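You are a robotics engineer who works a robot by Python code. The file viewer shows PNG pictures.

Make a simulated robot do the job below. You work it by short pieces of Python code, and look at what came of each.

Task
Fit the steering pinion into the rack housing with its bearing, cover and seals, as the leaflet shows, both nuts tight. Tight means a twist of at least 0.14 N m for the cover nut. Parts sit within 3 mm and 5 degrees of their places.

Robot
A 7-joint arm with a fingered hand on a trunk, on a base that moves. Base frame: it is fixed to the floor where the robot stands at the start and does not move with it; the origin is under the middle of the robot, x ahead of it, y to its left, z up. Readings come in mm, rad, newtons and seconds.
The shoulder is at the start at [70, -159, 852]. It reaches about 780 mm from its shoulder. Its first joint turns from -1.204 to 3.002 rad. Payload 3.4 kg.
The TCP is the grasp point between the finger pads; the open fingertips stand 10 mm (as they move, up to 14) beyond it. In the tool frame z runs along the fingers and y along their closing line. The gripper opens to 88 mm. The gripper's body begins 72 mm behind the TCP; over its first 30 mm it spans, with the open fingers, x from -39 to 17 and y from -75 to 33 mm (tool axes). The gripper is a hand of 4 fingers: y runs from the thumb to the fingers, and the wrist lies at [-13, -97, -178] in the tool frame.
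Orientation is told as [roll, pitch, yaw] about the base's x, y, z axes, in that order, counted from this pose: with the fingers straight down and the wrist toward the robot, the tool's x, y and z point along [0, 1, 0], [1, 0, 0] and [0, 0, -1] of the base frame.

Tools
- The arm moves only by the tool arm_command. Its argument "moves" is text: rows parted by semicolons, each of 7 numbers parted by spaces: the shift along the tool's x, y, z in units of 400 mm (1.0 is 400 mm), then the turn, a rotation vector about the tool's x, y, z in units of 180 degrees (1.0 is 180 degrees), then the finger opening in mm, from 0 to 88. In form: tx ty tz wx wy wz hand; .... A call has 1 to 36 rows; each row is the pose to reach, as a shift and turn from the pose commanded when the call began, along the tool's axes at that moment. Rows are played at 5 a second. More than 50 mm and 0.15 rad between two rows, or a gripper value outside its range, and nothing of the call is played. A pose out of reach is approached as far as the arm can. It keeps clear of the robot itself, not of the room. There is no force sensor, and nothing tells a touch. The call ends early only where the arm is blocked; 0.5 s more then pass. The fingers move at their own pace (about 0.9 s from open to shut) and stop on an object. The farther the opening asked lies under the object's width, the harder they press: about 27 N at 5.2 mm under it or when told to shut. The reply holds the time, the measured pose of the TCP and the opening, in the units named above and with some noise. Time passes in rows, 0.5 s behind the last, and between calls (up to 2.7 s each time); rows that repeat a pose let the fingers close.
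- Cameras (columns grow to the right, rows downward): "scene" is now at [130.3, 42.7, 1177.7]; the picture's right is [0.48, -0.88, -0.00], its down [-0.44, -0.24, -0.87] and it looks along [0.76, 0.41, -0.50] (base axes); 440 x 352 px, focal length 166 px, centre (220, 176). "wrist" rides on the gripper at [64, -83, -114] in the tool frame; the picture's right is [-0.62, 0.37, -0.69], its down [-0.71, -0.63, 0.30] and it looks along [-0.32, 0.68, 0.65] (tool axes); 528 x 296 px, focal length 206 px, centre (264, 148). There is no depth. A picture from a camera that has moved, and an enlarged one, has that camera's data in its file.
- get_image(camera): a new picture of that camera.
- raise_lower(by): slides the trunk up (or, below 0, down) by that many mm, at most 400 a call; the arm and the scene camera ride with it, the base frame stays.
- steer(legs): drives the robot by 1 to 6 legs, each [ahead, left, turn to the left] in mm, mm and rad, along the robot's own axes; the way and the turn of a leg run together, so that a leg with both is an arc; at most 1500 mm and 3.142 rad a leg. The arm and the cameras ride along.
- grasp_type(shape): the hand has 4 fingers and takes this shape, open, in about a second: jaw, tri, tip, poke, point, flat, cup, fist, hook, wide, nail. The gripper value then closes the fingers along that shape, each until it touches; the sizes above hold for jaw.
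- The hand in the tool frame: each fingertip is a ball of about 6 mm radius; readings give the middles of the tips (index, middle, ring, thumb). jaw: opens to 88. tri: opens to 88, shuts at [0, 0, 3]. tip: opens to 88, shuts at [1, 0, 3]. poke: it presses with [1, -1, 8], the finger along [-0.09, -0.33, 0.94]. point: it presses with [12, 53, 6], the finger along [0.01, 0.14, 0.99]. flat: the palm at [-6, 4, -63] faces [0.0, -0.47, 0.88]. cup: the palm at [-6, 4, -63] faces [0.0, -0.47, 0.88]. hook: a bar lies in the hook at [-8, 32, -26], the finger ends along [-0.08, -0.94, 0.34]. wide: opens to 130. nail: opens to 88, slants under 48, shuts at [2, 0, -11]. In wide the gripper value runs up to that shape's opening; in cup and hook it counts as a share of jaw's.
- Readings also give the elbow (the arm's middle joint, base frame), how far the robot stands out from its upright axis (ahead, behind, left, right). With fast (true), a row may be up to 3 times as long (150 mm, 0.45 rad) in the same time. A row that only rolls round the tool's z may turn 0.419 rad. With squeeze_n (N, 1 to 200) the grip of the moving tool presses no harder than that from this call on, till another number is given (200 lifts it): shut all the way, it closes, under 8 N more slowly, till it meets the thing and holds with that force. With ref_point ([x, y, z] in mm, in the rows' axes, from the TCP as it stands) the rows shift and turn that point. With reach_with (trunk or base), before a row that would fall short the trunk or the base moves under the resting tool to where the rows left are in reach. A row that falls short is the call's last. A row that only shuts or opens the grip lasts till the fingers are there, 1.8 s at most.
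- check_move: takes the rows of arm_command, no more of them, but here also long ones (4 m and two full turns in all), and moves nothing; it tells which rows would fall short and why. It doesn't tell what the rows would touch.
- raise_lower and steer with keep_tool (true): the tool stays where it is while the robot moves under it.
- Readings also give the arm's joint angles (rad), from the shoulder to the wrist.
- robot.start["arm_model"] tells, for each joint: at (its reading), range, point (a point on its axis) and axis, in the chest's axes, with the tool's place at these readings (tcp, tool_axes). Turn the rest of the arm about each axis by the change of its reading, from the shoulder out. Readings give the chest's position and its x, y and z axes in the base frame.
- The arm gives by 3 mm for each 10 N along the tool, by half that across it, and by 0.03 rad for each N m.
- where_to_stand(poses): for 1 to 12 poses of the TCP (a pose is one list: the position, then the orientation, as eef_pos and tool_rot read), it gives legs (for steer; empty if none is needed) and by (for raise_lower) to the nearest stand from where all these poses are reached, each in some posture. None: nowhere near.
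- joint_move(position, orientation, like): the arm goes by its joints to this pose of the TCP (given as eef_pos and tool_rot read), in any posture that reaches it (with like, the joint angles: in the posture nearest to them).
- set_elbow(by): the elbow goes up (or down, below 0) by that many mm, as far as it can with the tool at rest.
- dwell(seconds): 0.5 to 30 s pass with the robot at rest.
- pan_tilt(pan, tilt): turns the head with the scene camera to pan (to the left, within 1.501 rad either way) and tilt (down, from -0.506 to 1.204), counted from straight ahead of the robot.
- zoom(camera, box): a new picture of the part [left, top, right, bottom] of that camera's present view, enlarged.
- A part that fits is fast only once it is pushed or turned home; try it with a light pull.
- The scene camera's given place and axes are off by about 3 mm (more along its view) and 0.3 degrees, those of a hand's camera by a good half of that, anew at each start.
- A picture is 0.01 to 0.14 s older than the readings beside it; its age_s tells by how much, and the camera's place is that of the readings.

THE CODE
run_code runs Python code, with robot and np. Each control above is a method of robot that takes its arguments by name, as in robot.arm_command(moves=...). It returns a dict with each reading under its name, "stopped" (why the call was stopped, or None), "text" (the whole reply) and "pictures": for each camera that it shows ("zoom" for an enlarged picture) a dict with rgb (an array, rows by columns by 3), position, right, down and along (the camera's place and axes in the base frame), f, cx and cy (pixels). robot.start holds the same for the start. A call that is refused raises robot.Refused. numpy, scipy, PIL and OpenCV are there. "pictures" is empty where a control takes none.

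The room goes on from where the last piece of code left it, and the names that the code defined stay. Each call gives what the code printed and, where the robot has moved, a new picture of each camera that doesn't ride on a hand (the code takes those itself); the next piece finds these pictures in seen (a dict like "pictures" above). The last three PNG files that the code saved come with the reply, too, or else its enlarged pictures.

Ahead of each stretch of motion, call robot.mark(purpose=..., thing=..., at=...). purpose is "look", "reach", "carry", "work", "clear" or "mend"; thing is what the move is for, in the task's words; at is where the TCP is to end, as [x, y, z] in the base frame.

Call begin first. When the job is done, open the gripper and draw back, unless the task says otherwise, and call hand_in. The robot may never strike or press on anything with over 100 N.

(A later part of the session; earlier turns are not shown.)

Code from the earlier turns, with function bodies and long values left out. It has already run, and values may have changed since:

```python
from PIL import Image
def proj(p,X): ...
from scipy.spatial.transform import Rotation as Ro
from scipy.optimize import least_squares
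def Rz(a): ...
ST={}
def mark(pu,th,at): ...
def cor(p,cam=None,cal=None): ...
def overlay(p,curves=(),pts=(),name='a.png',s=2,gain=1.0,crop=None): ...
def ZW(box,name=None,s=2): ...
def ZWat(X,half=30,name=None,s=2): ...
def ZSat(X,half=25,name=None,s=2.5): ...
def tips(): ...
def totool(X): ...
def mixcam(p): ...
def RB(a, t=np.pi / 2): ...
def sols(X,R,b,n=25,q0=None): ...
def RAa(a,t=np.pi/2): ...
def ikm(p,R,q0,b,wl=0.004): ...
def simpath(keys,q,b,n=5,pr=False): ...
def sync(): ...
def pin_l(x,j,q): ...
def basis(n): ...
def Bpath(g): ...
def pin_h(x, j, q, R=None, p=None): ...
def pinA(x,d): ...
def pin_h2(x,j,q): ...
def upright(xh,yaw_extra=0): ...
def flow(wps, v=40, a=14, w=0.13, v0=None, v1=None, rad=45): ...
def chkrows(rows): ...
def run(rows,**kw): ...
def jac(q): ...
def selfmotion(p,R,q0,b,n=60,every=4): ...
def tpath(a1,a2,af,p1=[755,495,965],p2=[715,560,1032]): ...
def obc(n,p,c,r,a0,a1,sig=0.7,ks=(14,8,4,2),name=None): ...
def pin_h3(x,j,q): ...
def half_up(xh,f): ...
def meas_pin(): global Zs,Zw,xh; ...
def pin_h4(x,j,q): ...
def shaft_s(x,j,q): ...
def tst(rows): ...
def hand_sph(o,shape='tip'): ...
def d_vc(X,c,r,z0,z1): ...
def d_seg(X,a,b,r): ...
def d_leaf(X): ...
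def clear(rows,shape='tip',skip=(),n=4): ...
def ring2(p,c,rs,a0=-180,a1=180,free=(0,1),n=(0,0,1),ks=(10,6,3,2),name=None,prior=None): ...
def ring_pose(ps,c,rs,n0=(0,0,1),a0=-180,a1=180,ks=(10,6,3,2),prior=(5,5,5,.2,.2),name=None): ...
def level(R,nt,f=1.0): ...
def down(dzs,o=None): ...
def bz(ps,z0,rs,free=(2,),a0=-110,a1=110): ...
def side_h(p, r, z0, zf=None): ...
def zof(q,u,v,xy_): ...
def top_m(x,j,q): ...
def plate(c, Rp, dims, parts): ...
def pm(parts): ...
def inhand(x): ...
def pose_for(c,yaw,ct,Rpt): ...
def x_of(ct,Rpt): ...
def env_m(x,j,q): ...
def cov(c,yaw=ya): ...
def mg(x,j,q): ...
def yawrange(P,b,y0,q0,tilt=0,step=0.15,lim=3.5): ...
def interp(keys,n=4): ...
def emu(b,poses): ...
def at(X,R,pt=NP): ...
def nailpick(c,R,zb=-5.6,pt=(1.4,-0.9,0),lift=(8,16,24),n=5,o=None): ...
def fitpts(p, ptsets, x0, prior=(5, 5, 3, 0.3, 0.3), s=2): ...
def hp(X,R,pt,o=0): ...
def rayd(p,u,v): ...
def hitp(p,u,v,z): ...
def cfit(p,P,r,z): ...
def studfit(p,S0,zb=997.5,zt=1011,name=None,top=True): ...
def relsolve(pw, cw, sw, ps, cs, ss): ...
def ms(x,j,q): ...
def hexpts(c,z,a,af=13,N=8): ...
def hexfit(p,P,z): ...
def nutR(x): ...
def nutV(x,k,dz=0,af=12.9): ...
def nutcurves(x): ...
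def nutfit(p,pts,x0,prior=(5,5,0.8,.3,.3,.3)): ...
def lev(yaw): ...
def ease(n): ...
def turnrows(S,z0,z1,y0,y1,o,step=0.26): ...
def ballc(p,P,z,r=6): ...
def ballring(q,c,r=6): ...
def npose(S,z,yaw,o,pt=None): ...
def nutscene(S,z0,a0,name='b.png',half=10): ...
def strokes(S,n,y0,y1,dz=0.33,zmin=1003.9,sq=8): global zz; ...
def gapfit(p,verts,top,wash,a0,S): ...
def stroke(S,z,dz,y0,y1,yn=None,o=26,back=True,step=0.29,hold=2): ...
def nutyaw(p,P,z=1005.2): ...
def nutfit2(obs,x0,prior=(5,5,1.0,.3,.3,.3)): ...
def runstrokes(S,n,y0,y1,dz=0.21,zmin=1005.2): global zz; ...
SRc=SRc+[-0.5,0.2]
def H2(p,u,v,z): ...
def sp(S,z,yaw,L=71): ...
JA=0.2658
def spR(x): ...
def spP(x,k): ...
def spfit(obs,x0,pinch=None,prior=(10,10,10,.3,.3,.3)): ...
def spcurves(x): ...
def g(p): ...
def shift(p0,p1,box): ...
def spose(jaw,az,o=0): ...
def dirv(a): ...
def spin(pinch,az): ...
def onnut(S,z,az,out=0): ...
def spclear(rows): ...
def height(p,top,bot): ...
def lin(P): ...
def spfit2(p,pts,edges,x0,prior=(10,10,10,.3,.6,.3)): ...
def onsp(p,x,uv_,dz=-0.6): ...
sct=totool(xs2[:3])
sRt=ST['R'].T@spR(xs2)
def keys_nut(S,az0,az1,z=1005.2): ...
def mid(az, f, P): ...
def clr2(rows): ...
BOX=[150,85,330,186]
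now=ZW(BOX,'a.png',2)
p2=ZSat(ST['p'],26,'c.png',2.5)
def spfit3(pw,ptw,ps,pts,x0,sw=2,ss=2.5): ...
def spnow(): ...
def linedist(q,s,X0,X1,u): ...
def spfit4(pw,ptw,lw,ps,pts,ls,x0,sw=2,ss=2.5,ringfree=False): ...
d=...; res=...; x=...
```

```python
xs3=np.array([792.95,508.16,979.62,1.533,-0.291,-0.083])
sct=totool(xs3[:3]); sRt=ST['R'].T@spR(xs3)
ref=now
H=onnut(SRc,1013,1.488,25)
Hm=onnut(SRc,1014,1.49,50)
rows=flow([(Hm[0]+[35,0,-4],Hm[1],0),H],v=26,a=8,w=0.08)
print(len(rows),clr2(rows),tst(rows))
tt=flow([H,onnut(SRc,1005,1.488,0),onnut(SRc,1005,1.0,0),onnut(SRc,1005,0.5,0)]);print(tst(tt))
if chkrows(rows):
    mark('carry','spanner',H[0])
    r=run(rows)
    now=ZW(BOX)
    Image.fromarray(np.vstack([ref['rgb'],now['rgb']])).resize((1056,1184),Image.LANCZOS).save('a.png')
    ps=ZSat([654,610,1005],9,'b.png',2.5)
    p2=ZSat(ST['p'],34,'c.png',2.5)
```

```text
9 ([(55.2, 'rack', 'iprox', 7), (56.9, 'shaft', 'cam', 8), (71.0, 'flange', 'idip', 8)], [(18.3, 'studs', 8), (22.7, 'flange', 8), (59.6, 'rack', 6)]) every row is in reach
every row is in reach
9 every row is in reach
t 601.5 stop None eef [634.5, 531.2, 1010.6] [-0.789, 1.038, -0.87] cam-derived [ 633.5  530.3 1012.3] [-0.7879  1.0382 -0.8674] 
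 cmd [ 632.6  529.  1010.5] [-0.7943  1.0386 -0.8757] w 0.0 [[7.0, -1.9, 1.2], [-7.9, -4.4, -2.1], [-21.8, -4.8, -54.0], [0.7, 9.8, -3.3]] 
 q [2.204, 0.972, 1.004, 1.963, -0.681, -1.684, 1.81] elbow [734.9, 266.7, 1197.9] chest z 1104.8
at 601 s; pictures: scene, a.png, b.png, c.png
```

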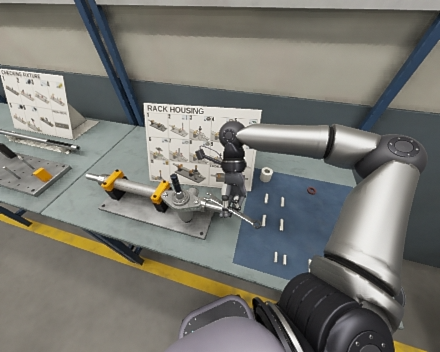

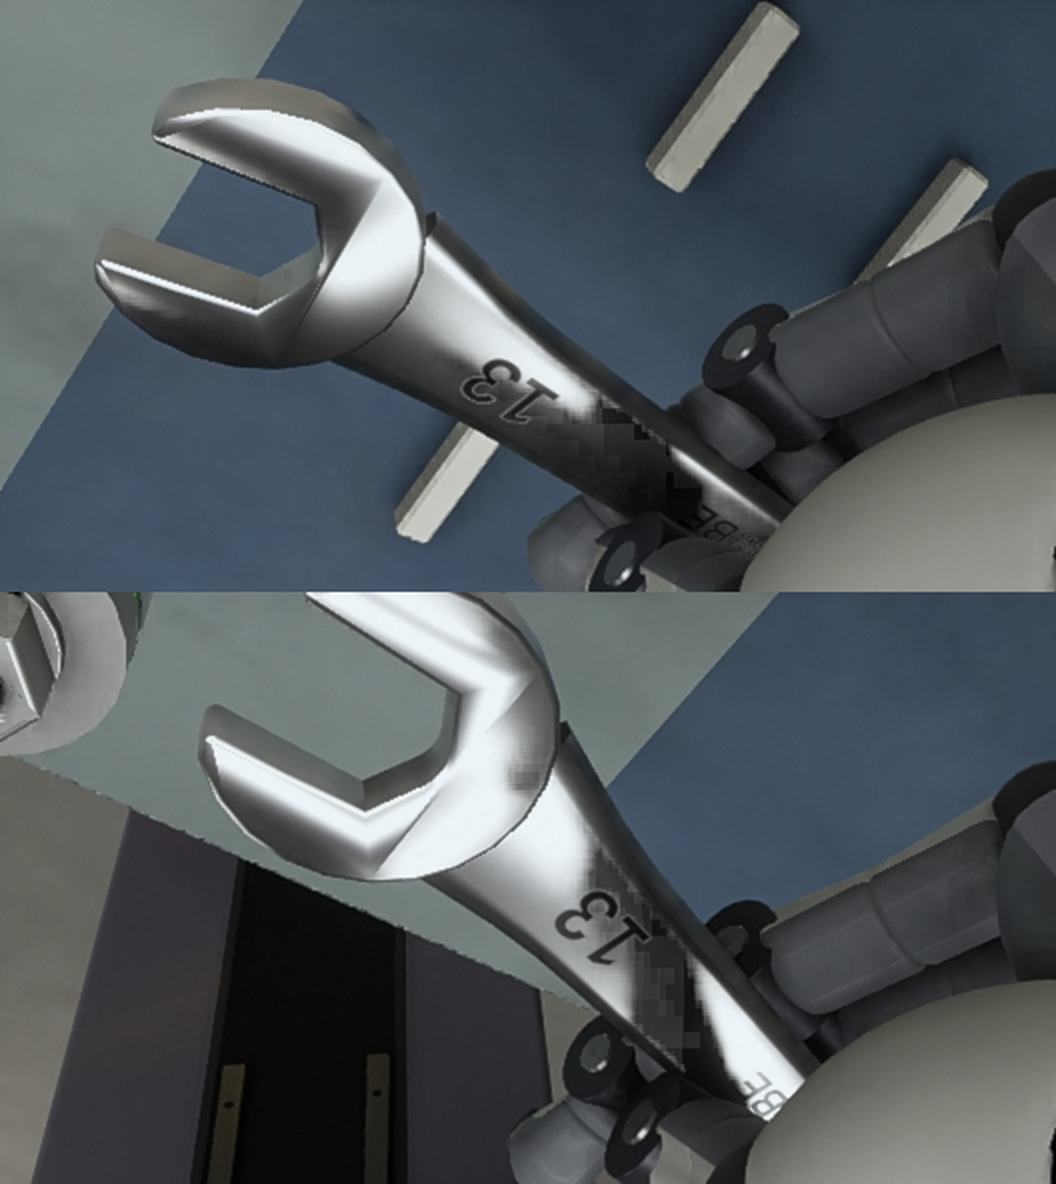

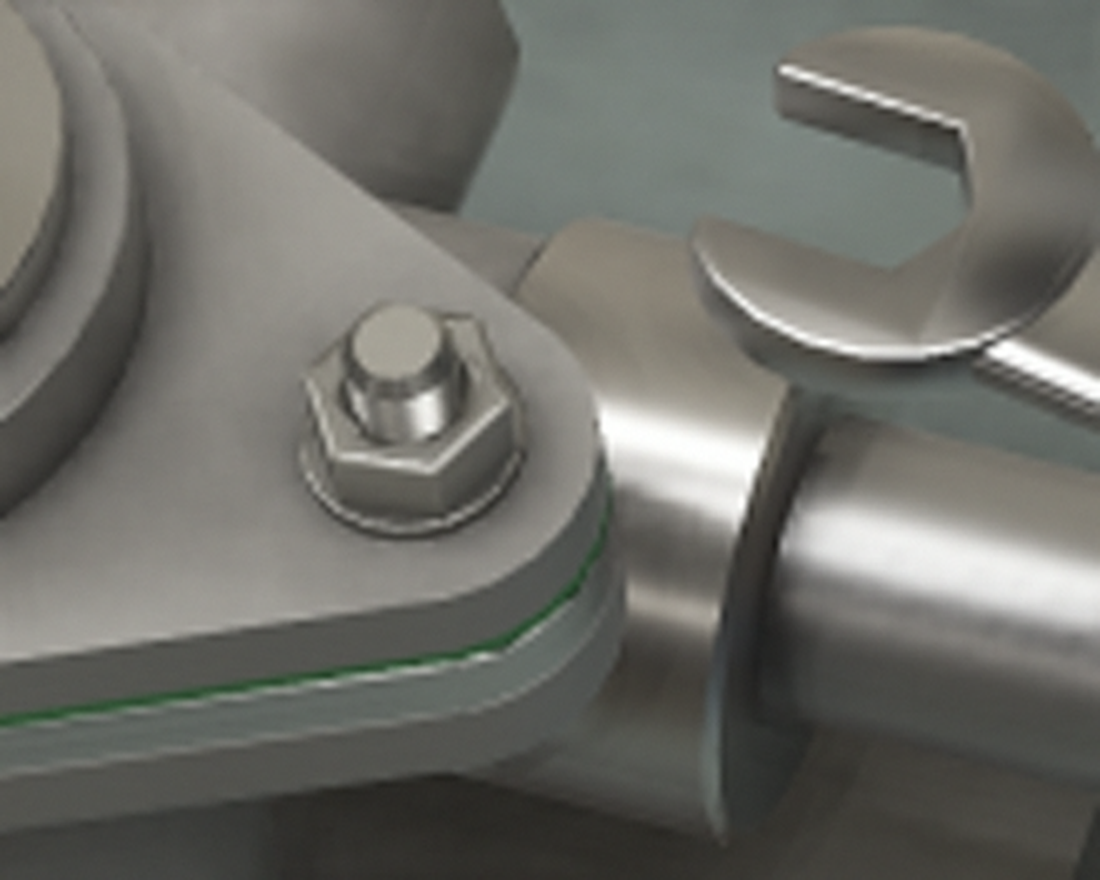

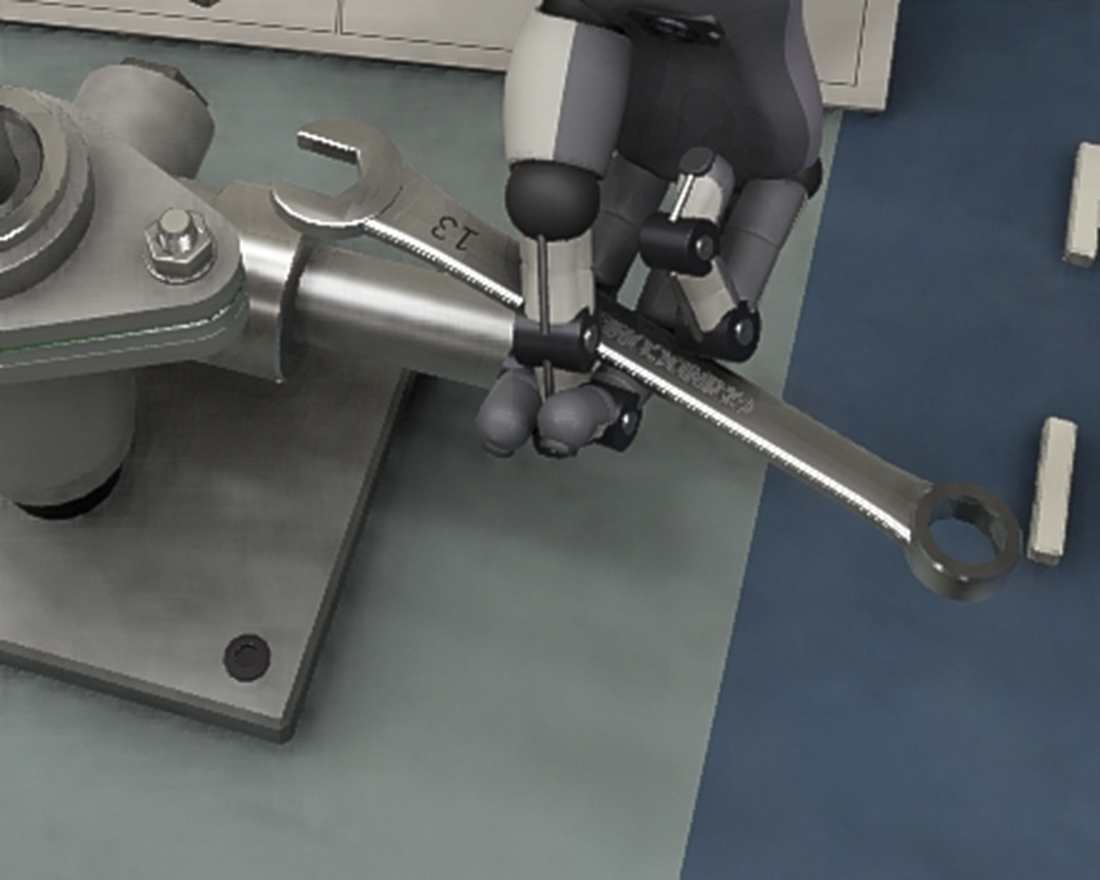

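```python
BOX2=[120,50,330,190]
chk=ZW(BOX)
print(np.abs(chk['rgb'].astype(float)-now['rgb']).mean())
pw=ZW(BOX2,'a.png',2)
ps=ZSat(ST['p']+[15,10,0],28,'b.png',2.5)
pw2=ZW([230,130,330,200],'c.png',2)
```

```text
5.3734643734643734
at 601 s; pictures: a.png, b.png, c.png
```

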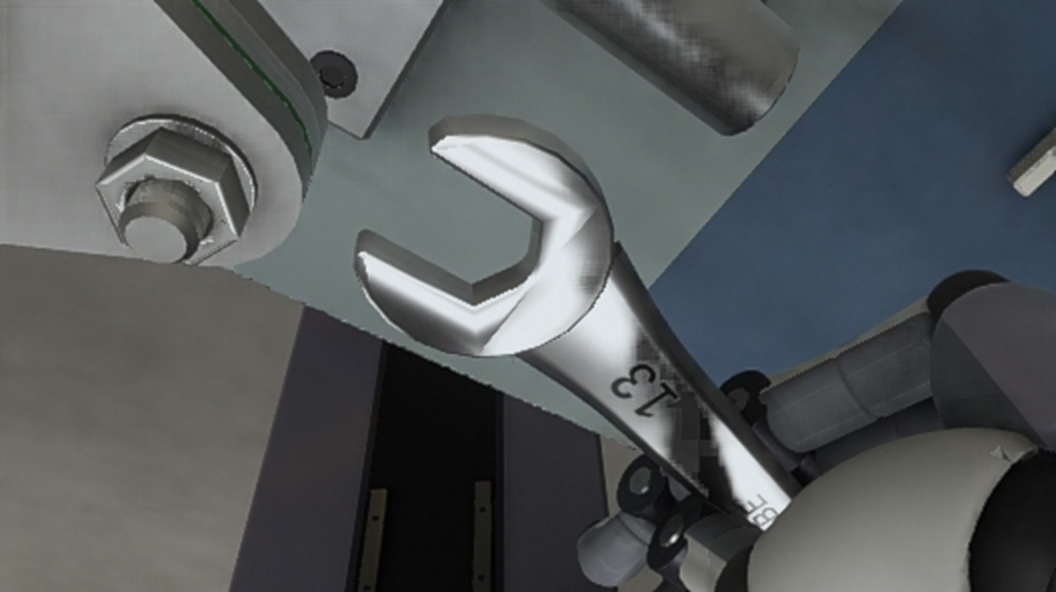

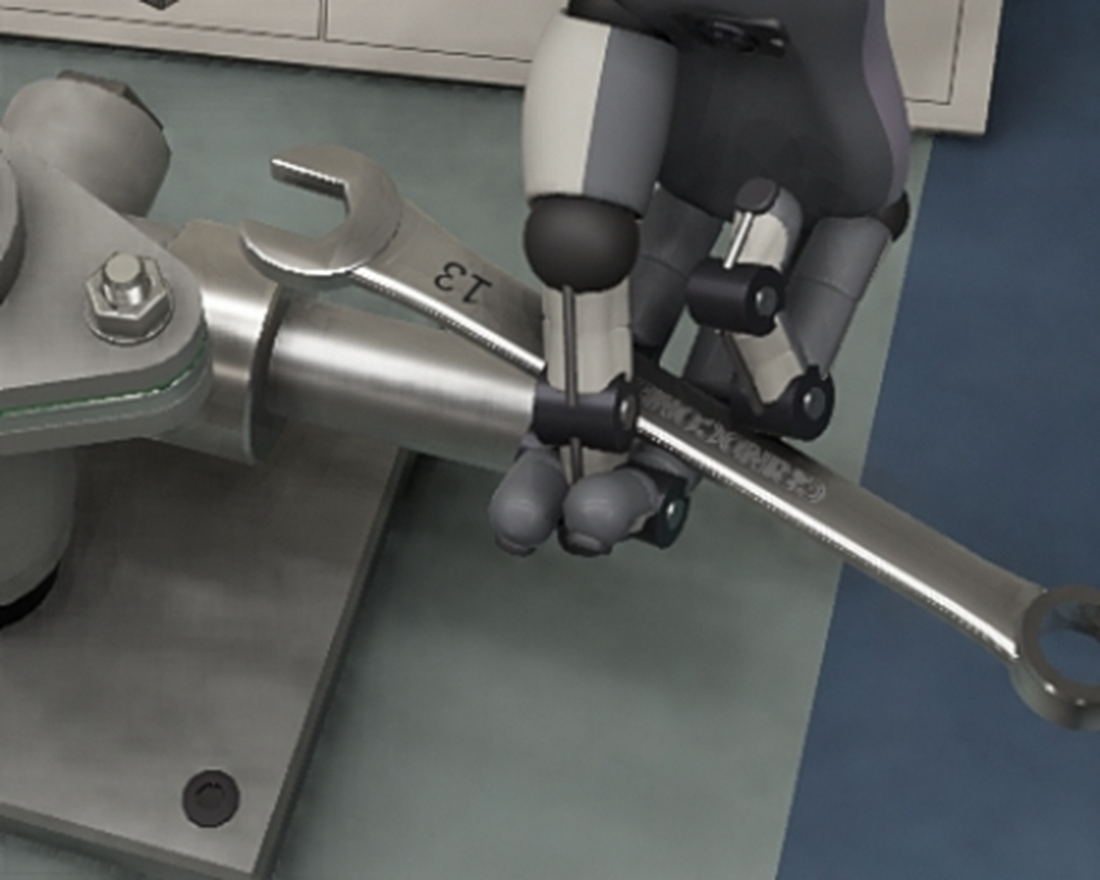

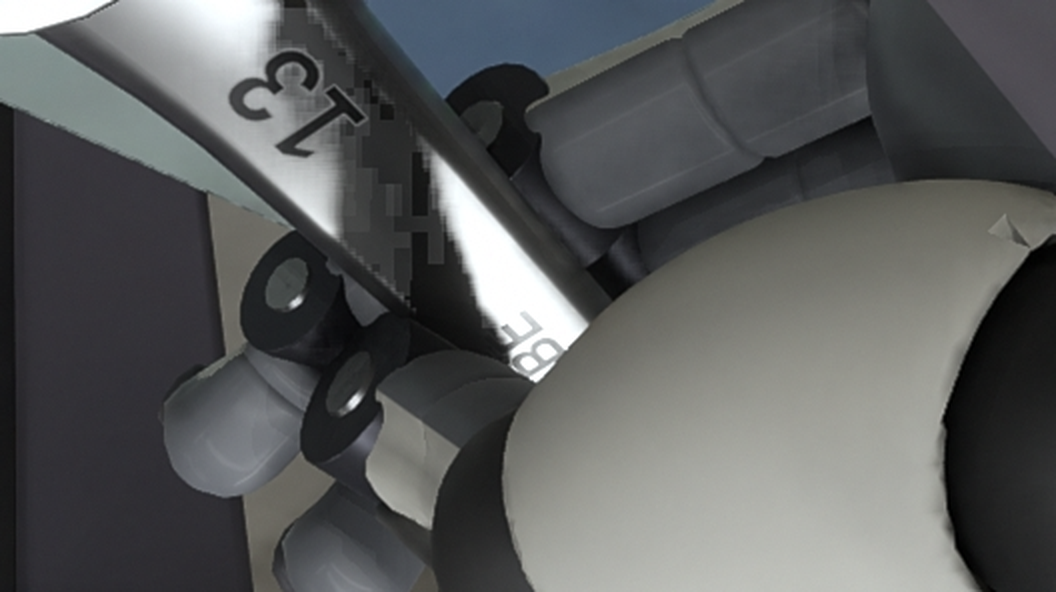

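```python
x,d,res=spfit4(pw,dict(D=(431,150),C=(540,222),T=(537,266),B=(473,307),A=(359,252),Ab=(366,229),Bb=(473,284)),[(646,392),(762,513)],p2,dict(D=(299,135),C=(358,152),T=(360,180),B=(337,198),A=(275,183),ring=(966,529)),[(452,234),(680,366)],spnow())
print(spnow().round(3));print(x.round(3),d.round(2),res.round(1))
print(totool(x[:3]),ST['R'].T@spR(x))
overlay(pw,spcurves(x),tips(),name='a.png',s=2,gain=1.2);overlay(p2,spcurves(np.r_[x[:3]+d[:3],x[3:]]),tips(),name='b.png',s=2.5);
```

```text
[ 657.462  593.666 1013.       1.488    0.       0.   ]
[ 674.934  592.124 1016.084    1.337    0.058   -0.021] [-0.32  0.97  0.21 -0.   -0.  ] [ 0.4  0.4  0.6 -0.8 -1.3  2.2  0.6 -0.8  0.6 -0.2 -1.3  0.1  0.1 -0.5 -2.2  1.1  0.8 -1.4  0.4 -0.8  0.7 -0.  -0.3  0.3 -0.  -0.4  0.7 -1.5 -2.6
 -1.6]
[ 62.24031446 -15.62315025 -41.06357752] [[ 0.92148702  0.05047744 -0.38511518]
 [-0.32191345 -0.45554617 -0.82996953]
 [-0.21733249  0.8887799  -0.40353051]]
at 601 s; pictures: a.png, b.png
```

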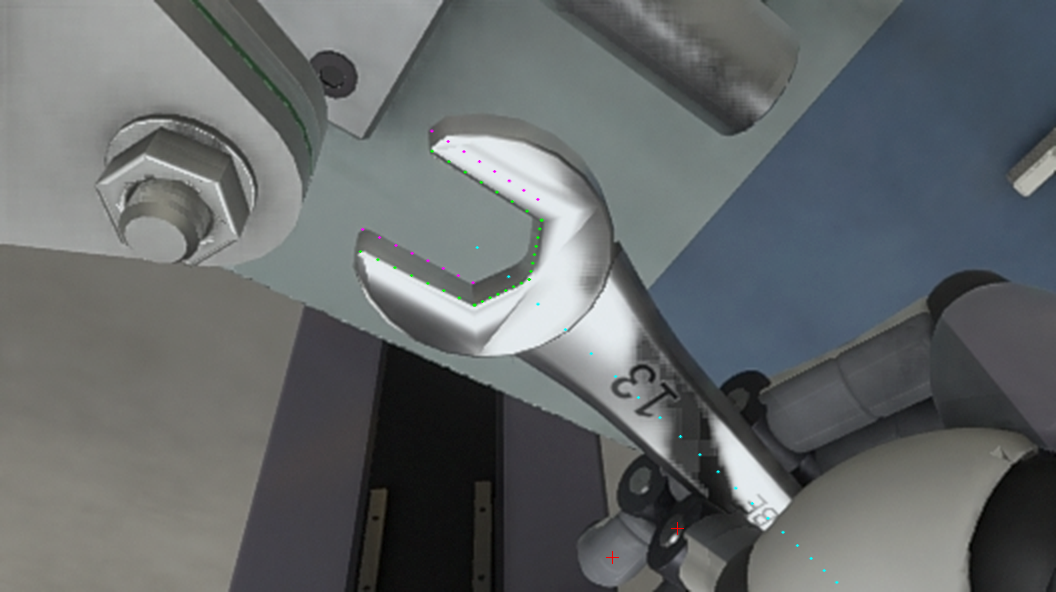

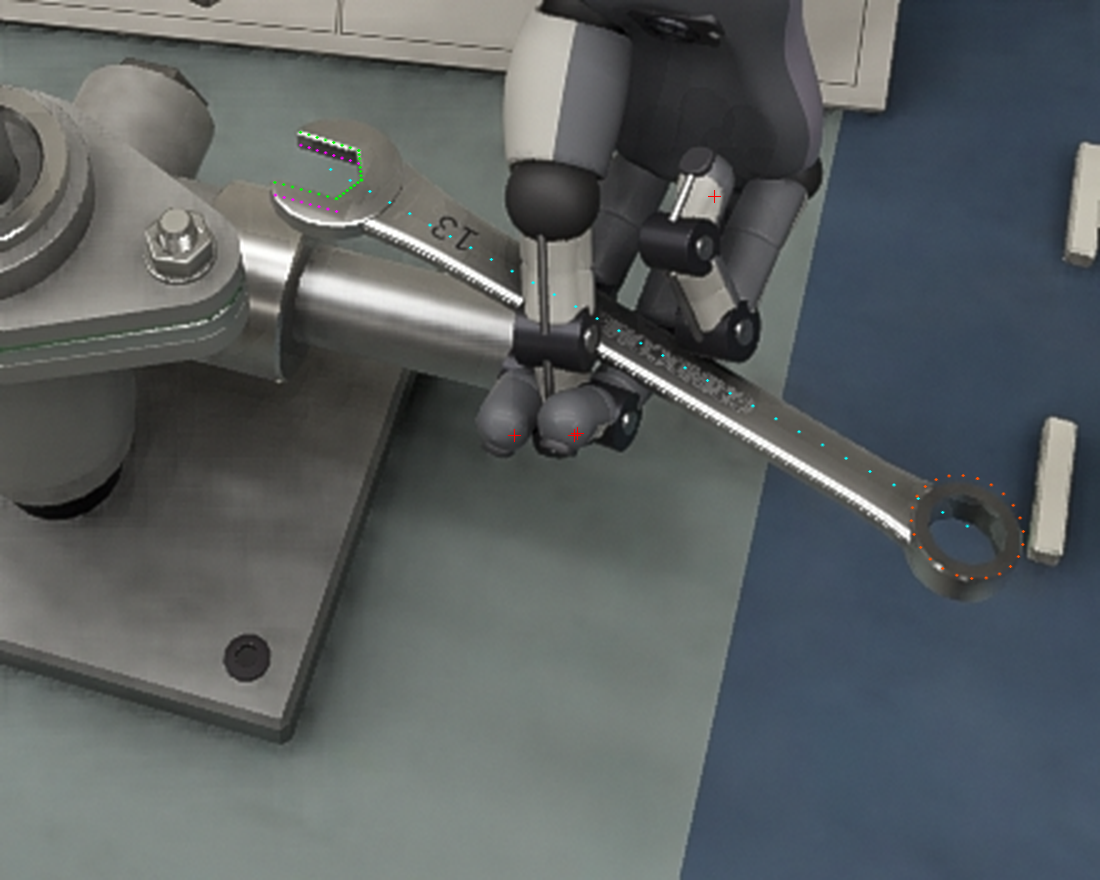

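```python
xs4=x.copy();sct=totool(xs4[:3]); sRt=ST['R'].T@spR(xs4)
pn=ZWat([653,618.5,1006],19,'a.png',2)
pn2=ZSat([654,621,1005],5,'b.png',2.5)
```

```text
at 601 s; pictures: a.png, b.png
```

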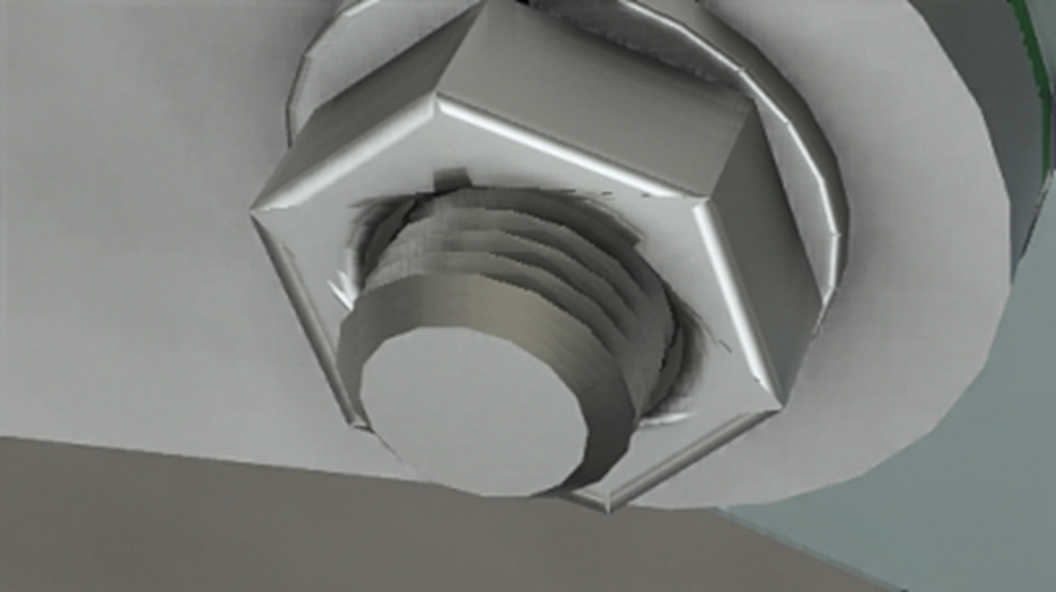

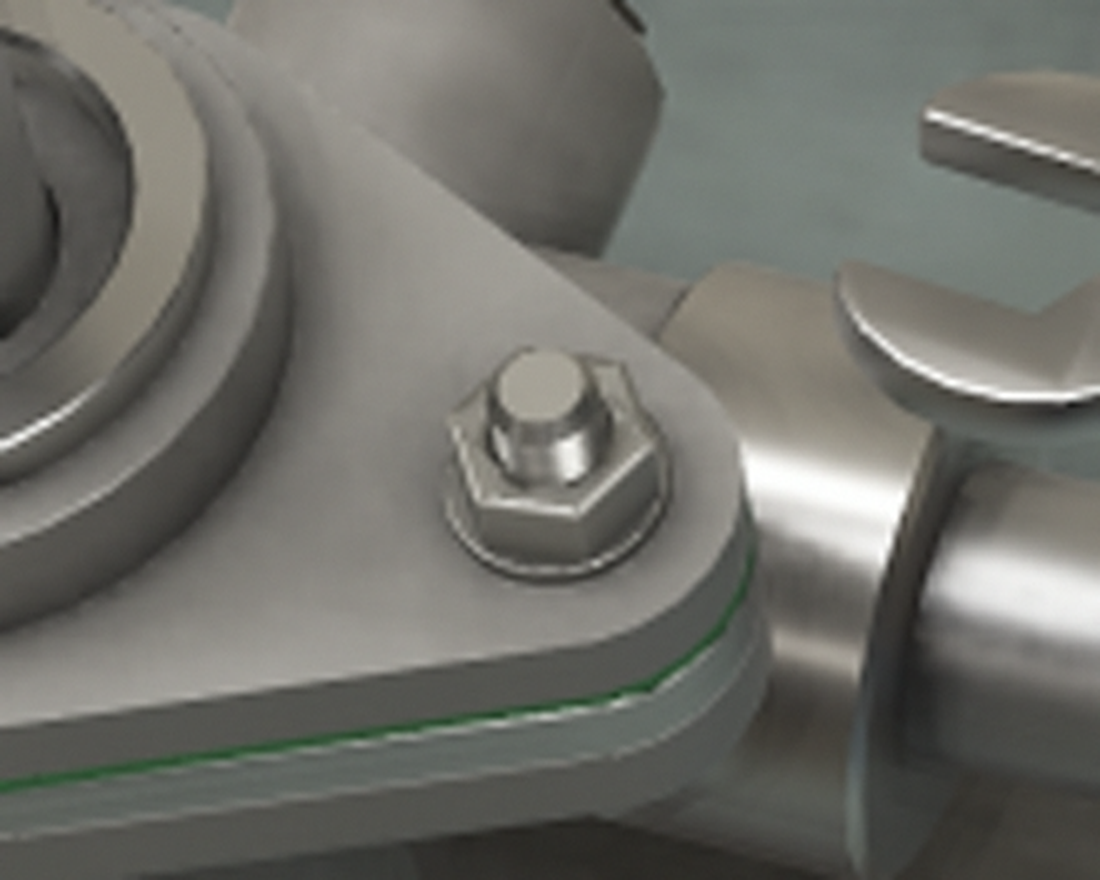

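```python
def hexpts(c,yaw,dz=-0.35,af=12.95):
    a=yaw+np.pi/6+np.arange(6)*np.pi/3;return np.array(c)+np.c_[af/np.sqrt(3)*np.cos(a),af/np.sqrt(3)*np.sin(a),np.full(6,dz)]
def jfit(obs,x0,c0,yaw0,pr=(5,5,5,.2,.1,.1),pz=3.0):
    # obs: (picture, {spanner point: uv}, [nut corners], stud top or None, [points on the handle's line])
    def f(y):
        x=y[:6];c=y[6:9];yaw=y[9];d=y[10:13];R=spR(x)
        out=[(x-x0)/np.array(pr),(c-c0)/np.array([5,5,pz]),[(yaw-yaw0)/.4],d/2.0]
        for p,sp,nc,st,ln in obs:
            w=p['rgb'].shape[1]==528;s=2 if w else 2.5;q=cor(p);sh=0 if w else d
            pxmm=s*q['f']/np.linalg.norm(c-q['position']);sg=max(1.5,0.12*pxmm)
            for k,u in sp.items(): out.append((proj(q,spP(x,k)+sh)*s-np.array(u))/(sg*(3 if k=='T' else 1.5)))
            if len(nc):
                V=proj(q,hexpts(c,yaw)+sh)*s
                for u in nc: e=V-np.array(u);out.append(e[np.linalg.norm(e,axis=1).argmin()]/sg)
            if st is not None: out.append((proj(q,c+[0,0,STUDH]+sh)*s-np.array(st))/(sg*2))
            for u in ln: out.append([linedist(q,s,x[:3]+R@[-15,0,-.6]+sh,x[:3]+R@[-120,0,-.6]+sh,u)/(sg*2.5)])
        return np.concatenate(out)
    r=least_squares(f,np.r_[x0,c0,yaw0,0,0,0]);y=r.x
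    e=Rz(-(y[3]+JA))@(y[6:9]-y[:3])
    print('spanner',y[:6].round(3),'nut',y[6:9].round(2),'yaw',round(y[9],3),'d',y[10:].round(1),'max res',np.abs(r.fun[13:]).max().round(1))
    print('  nut from jaw centre: ahead %.2f left %.2f, jaw top %.2f above nut top; jaw angle off flats %.3f'%(e[0],e[1],-e[2],(y[3]+JA+np.pi/2-y[9]+np.pi/6)%(np.pi/3)-np.pi/6))
    return y[:6],y[6:9],y[9]
STUDH=5.6
obs=[(pw,dict(D=(431,150),C=(540,222),T=(537,266),B=(473,307),A=(359,252),Ab=(366,229),Bb=(473,284)),[],None,[(646,392),(762,513)]),
     (p2,dict(ring=(966,529)),[],None,[(452,234),(680,366)]),
     (pn,{},[(249,212),(436,91),(709,197),(783,407),(609,513),(350,425)],(473,411),[]),
     (pn2,dict(D=(925,115),A=(845,262),B=(1035,315)),[(447,419),(478,505),(580,518),(657,447),(622,362)],(541,385),[])]
x,cn,yn=jfit(obs,xs4,np.array([653,619,1005.4]),0.183,pr=(5,5,5,.2,.2,.2))
overlay(pw,spcurves(x)+[hexpts(cn,yn)],name='a.png',s=2);
```

```text
spanner [ 673.987  591.581 1014.269    1.334    0.091   -0.02 ] nut [ 652.31  618.3  1006.18] yaw 0.185 d [0.6 1.8 2.1] max res 2.7
  nut from jaw centre: ahead 27.34 left 20.89, jaw top 8.09 above nut top; jaw angle off flats -0.156
at 601 s; pictures: a.png
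```

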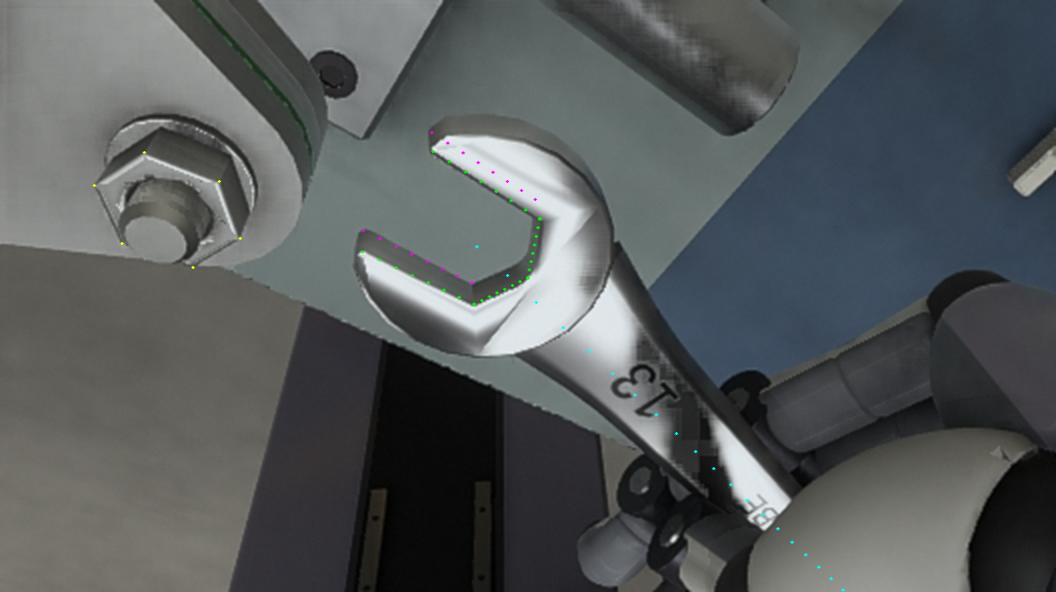

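```python
xs4=x.copy();sct=totool(xs4[:3]); sRt=ST['R'].T@spR(xs4)
azn=yn+np.pi/2-JA
H=onnut(cn,cn[2]-0.3,azn,19)
rows=flow([H],v=8,a=4,w=0.05)
tt=flow([H,onnut(cn,cn[2],azn,0),onnut(cn,cn[2],azn-0.5,0),onnut(cn,cn[2],azn-1.0,0)]);print(tst(tt),clr2(tt))
print(len(rows),spclear(rows))
def look2(S,hw=42,hs=8):
    a=ZWat(S,hw,'a.png',2);b=ZSat(S,hs,'b.png',2.5);return a,b
if chkrows(rows):
    mark('reach','right nut with the spanner',H[0])
    r=run(rows)
    pw,ps=look2(cn-9*dirv(azn+JA))
    p2=ZSat(ST['p']+[15,0,0],32,'c.png',2.5)
```

```text
every row is in reach ([(10.9, 'shaft', 'cam', 2), (42.7, 'flange', 'iprox', 4), (47.1, 'studs', 'thenar', 8)], [(-1.4, 'studs', 2), (13.7, 'flange', 11), (33.8, 'shaft', 3)])
5 [(12.1, 'studs', 4), (13.9, 'flange', 4), (54.0, 'shaft', 4), (56.8, 'rack', 4)]
5 every row is in reach
t 602.8 stop None eef [626.4, 532.7, 1001.5] [-0.728, 0.95, -0.665] cam-derived [ 624.8  531.9 1000.1] [-0.7269  0.9543 -0.6617] 
 cmd [ 625.   531.3 1001.2] [-0.7278  0.9531 -0.6647] w 0.0 [[6.2, -1.8, 0.5], [-8.4, -5.2, -3.1], [-21.8, -4.8, -54.0], [1.5, 8.4, -3.9]] 
 q [2.168, 0.874, 1.044, 1.977, -0.757, -1.707, 1.778] elbow [736.5, 292.7, 1207.9] chest z 1105.9
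at 603 s; pictures: scene, a.png, b.png, c.png
```

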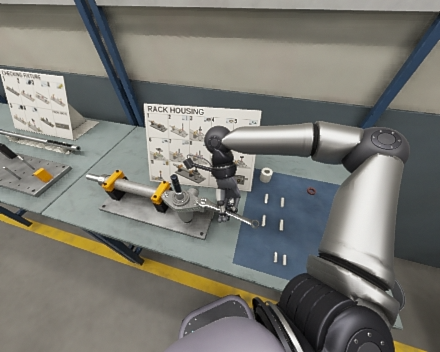

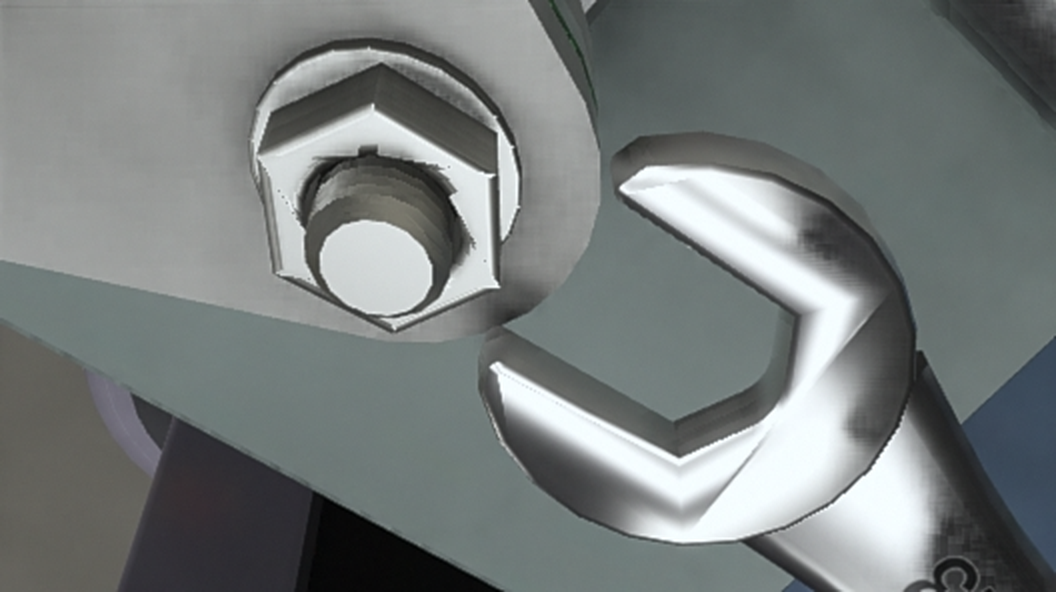

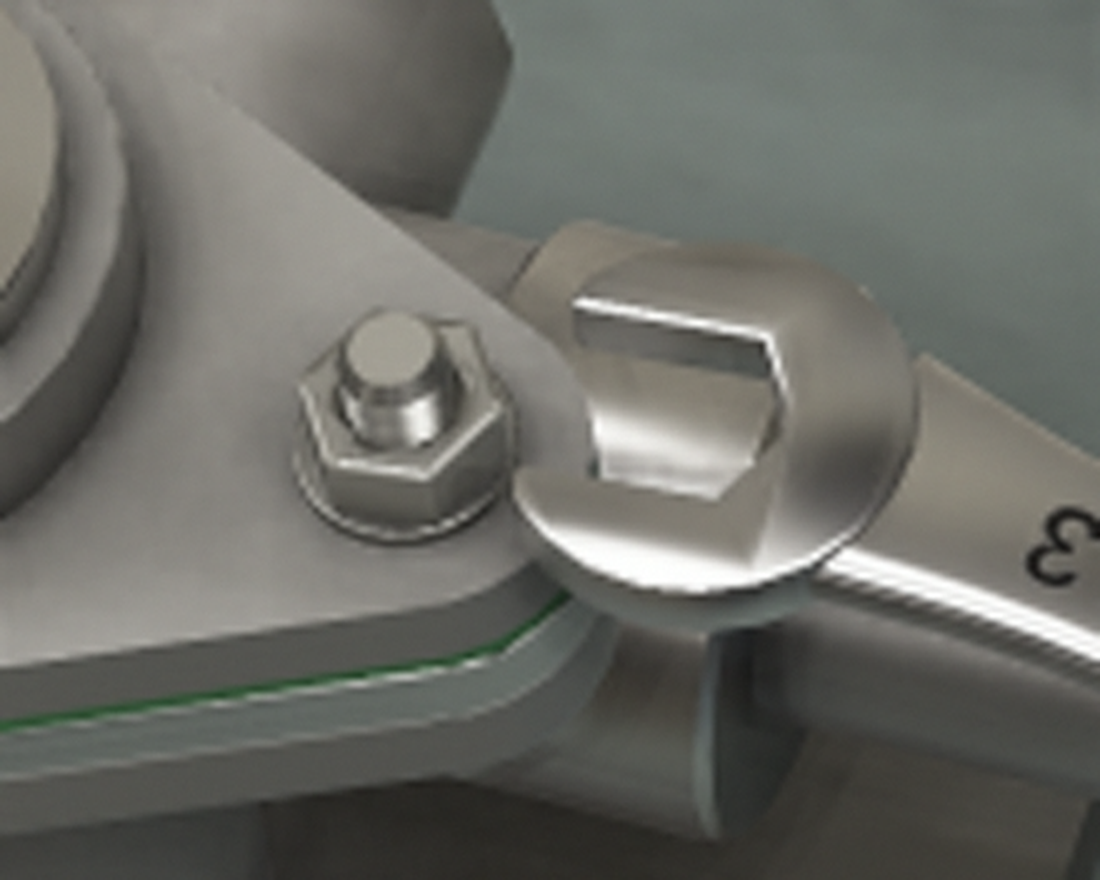

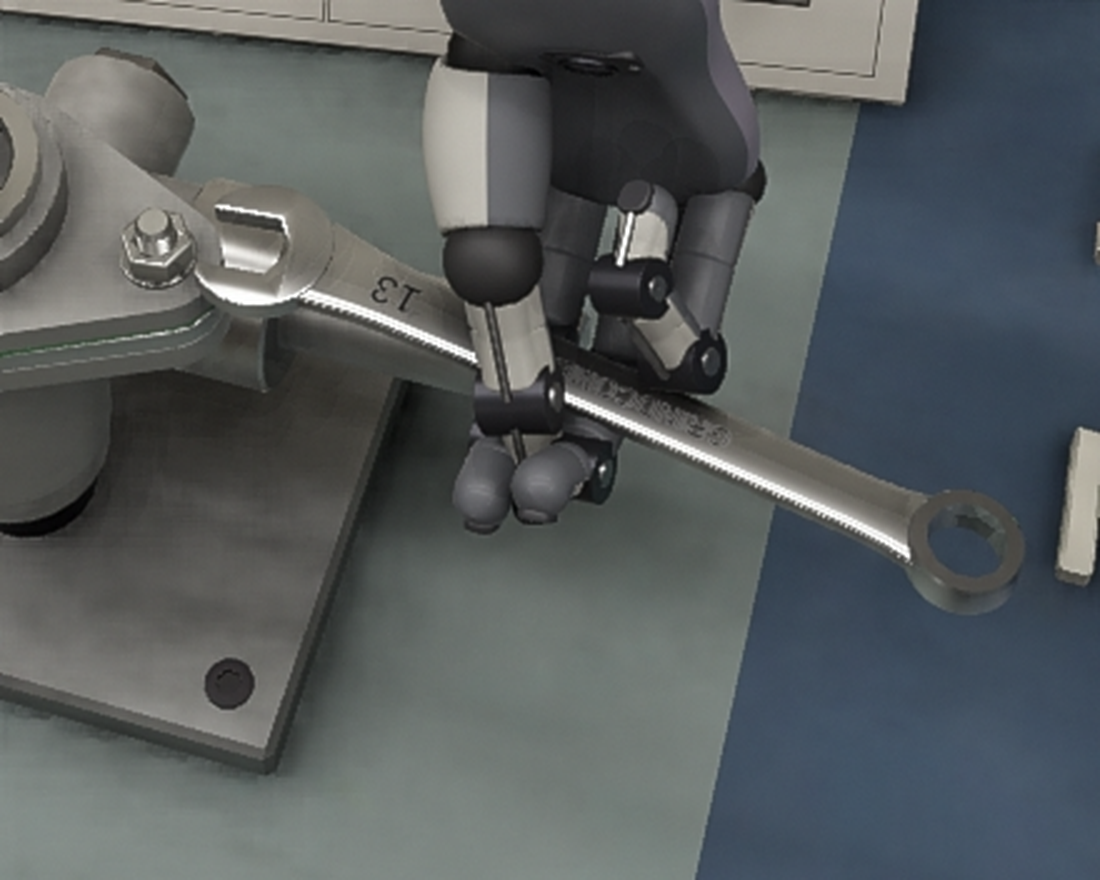

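```python
obs=[(pw,dict(D=(618,190),C=(795,316),T=(783,398),B=(680,460),A=(492,365),Ab=(500,326),Bb=(676,421)),[(258,155),(374,104),(496,176),(499,287),(395,332),(274,275)],(376,268),[]),
     (p2,dict(ring=(966,540)),[],None,[(396,293),(648,405)]),
     (ps,dict(D=(577,302),C=(768,338),T=(782,410),B=(717,500),A=(521,469),Db=(581,346)),[(299,384),(329,469),(430,478),(507,410),(471,324)],(392,347),[])]
print(spnow().round(3))
x,cn2,yn2=jfit(obs,spnow(),cn,yn,pr=(5,5,5,.2,.2,.2))
overlay(pw,spcurves(x)+[hexpts(cn2,yn2)],name='a.png',s=2);
```

```text
[ 655.81   599.628 1005.878    1.49     0.       0.   ]
spanner [ 657.76   599.253 1006.495    1.462    0.035    0.006] nut [ 652.05  618.48 1006.8 ] yaw 0.189 d [0.8 1.7 1.5] max res 3.8
  nut from jaw centre: ahead 19.88 left 2.63, jaw top -0.30 above nut top; jaw angle off flats -0.032
at 603 s; pictures: a.png
```

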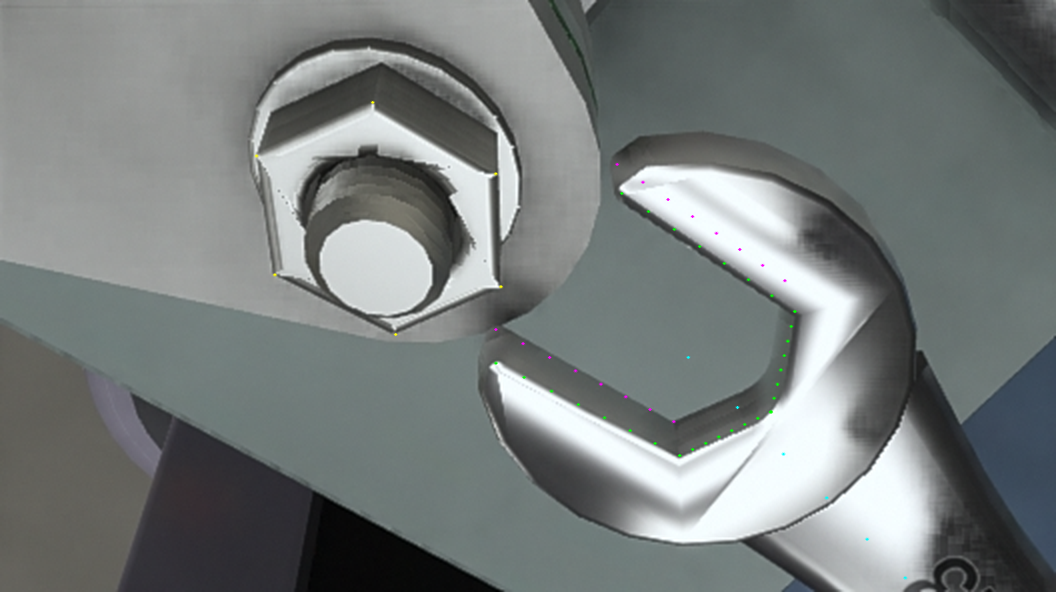

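```python
def setsp(x):
    global sct,sRt
    sct=totool(x[:3]); sRt=ST['R'].T@spR(x)
setsp(x);cn=cn2;yn=yn2;azn=yn+np.pi/2-JA;zj=cn[2]-0.3
rows=[onnut(cn,zj,azn,o_) for o_ in (17.5,15.5,13.5,11.5,11)]
r=run(rows)
pw,ps=look2(cn-5*dirv(azn+JA),36,7)
```

```text
t 604.1 stop None eef [625.4, 540.1, 1000.1] [-0.69, 0.925, -0.604] cam-derived [ 624.   538.6 1001. ] [-0.6907  0.9266 -0.606 ] 
 cmd [623.8 538.7 999.9] [-0.6887  0.9265 -0.6011] w 0.0 [[6.2, -1.8, 0.5], [-8.4, -5.2, -3.1], [-21.8, -4.8, -54.0], [1.3, 10.0, -4.3]] 
 q [2.173, 0.836, 1.047, 1.974, -0.775, -1.695, 1.78] elbow [735.4, 304.0, 1210.0] chest z 1105.9
at 604 s; pictures: scene, a.png, b.png
```

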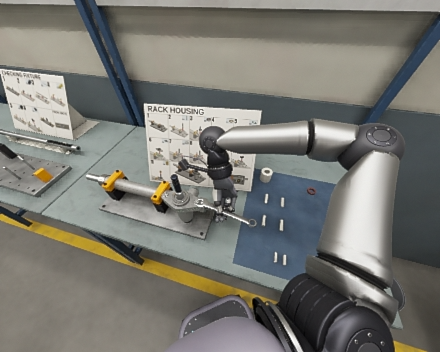

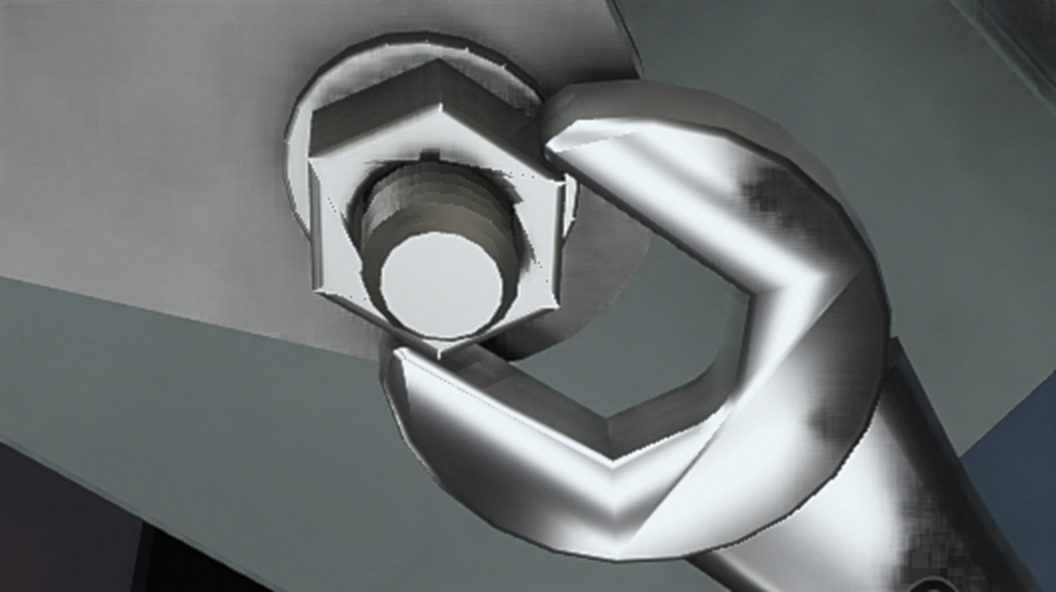

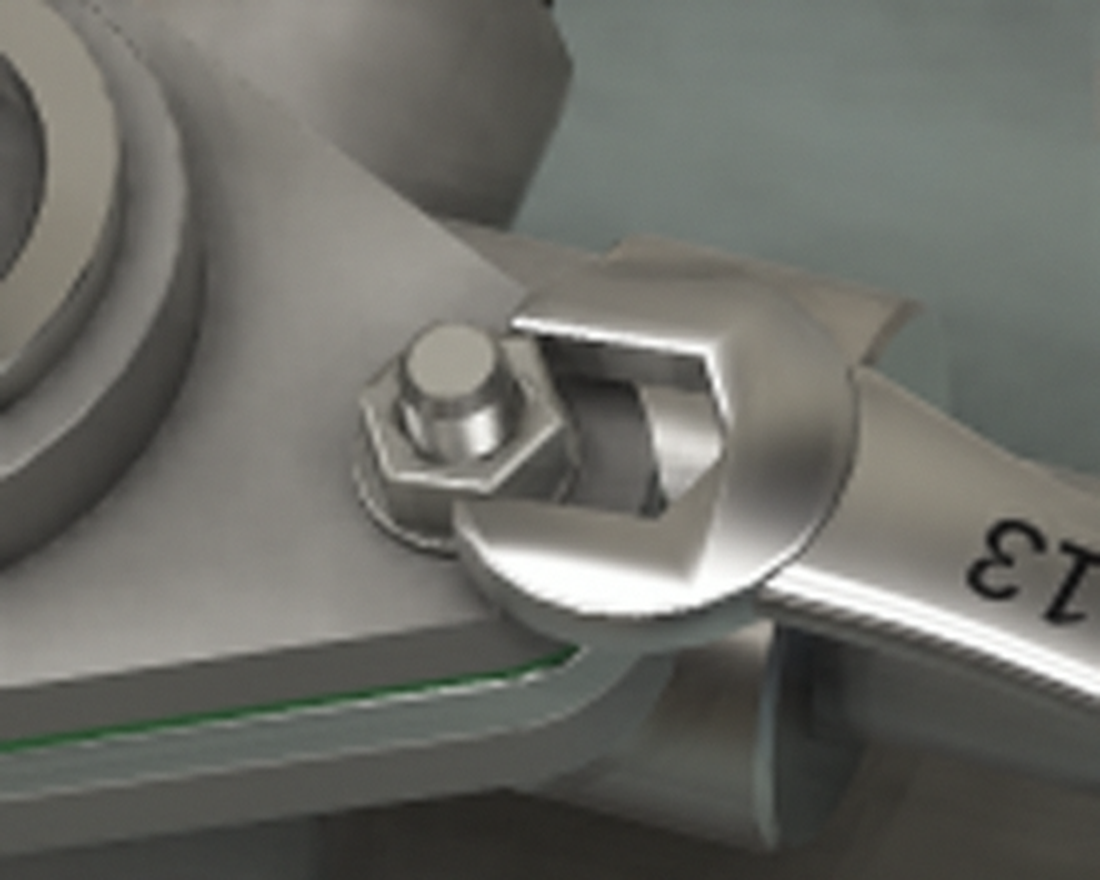

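```python
obs=[(pw,dict(D=(546,148),C=(752,295),B=(614,463),A=(394,351),Bb=(607,418)),[(309,158),(441,102),(565,182),(557,307),(439,359),(313,290)],(441,286),[]),
     (ps,dict(D=(512,322),C=(710,352),T=(724,425),B=(657,520),A=(460,502)),[(358,399),(388,483),(488,491),(567,420)],(451,361),[])]
print(spnow().round(3))
x,cn2,yn2=jfit(obs,spnow(),cn,yn,pr=(2,2,2,.1,.03,.03))
```

```text
[ 654.117  607.675 1006.499    1.494    0.       0.   ]
spanner [ 654.497  607.656 1006.762    1.493   -0.021    0.019] nut [ 652.2   619.14 1006.82] yaw 0.192 d [0.3 0.7 1.9] max res 3.8
  nut from jaw centre: ahead 11.71 left 0.11, jaw top -0.06 above nut top; jaw angle off flats -0.004
at 604 s; pictures: none, as the robot has not moved
```

```python
cn=cn+(cn2-x[:3])-(cn-spnow()[:3]);print(cn)
rows=[onnut(cn,zj,azn,o_) for o_ in (9.5,7,4.5,2.2,0.6,0.3)]
r=run(rows)
pw,ps=look2(cn-3*dirv(azn+JA),36,7)
p2=ZSat(ST['p']+[15,0,0],32,'c.png',2.5)
```

```text
[ 651.82300775  619.16287354 1006.56195436]
t 605.3 stop None eef [622.3, 549.6, 998.8] [-0.69, 0.925, -0.604] cam-derived [621.5 550.4 999.3] [-0.6914  0.9272 -0.6062] 
 cmd [621.5 549.9 999.9] [-0.6887  0.9265 -0.6011] w 0.0 [[6.2, -1.8, 0.5], [-8.4, -5.2, -3.1], [-21.8, -4.8, -54.0], [1.0, 8.5, -3.5]] 
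 q [2.164, 0.796, 1.052, 1.948, -0.761, -1.682, 1.784] elbow [738.0, 314.9, 1212.7] chest z 1105.9
at 605 s; pictures: scene, a.png, b.png, c.png
```

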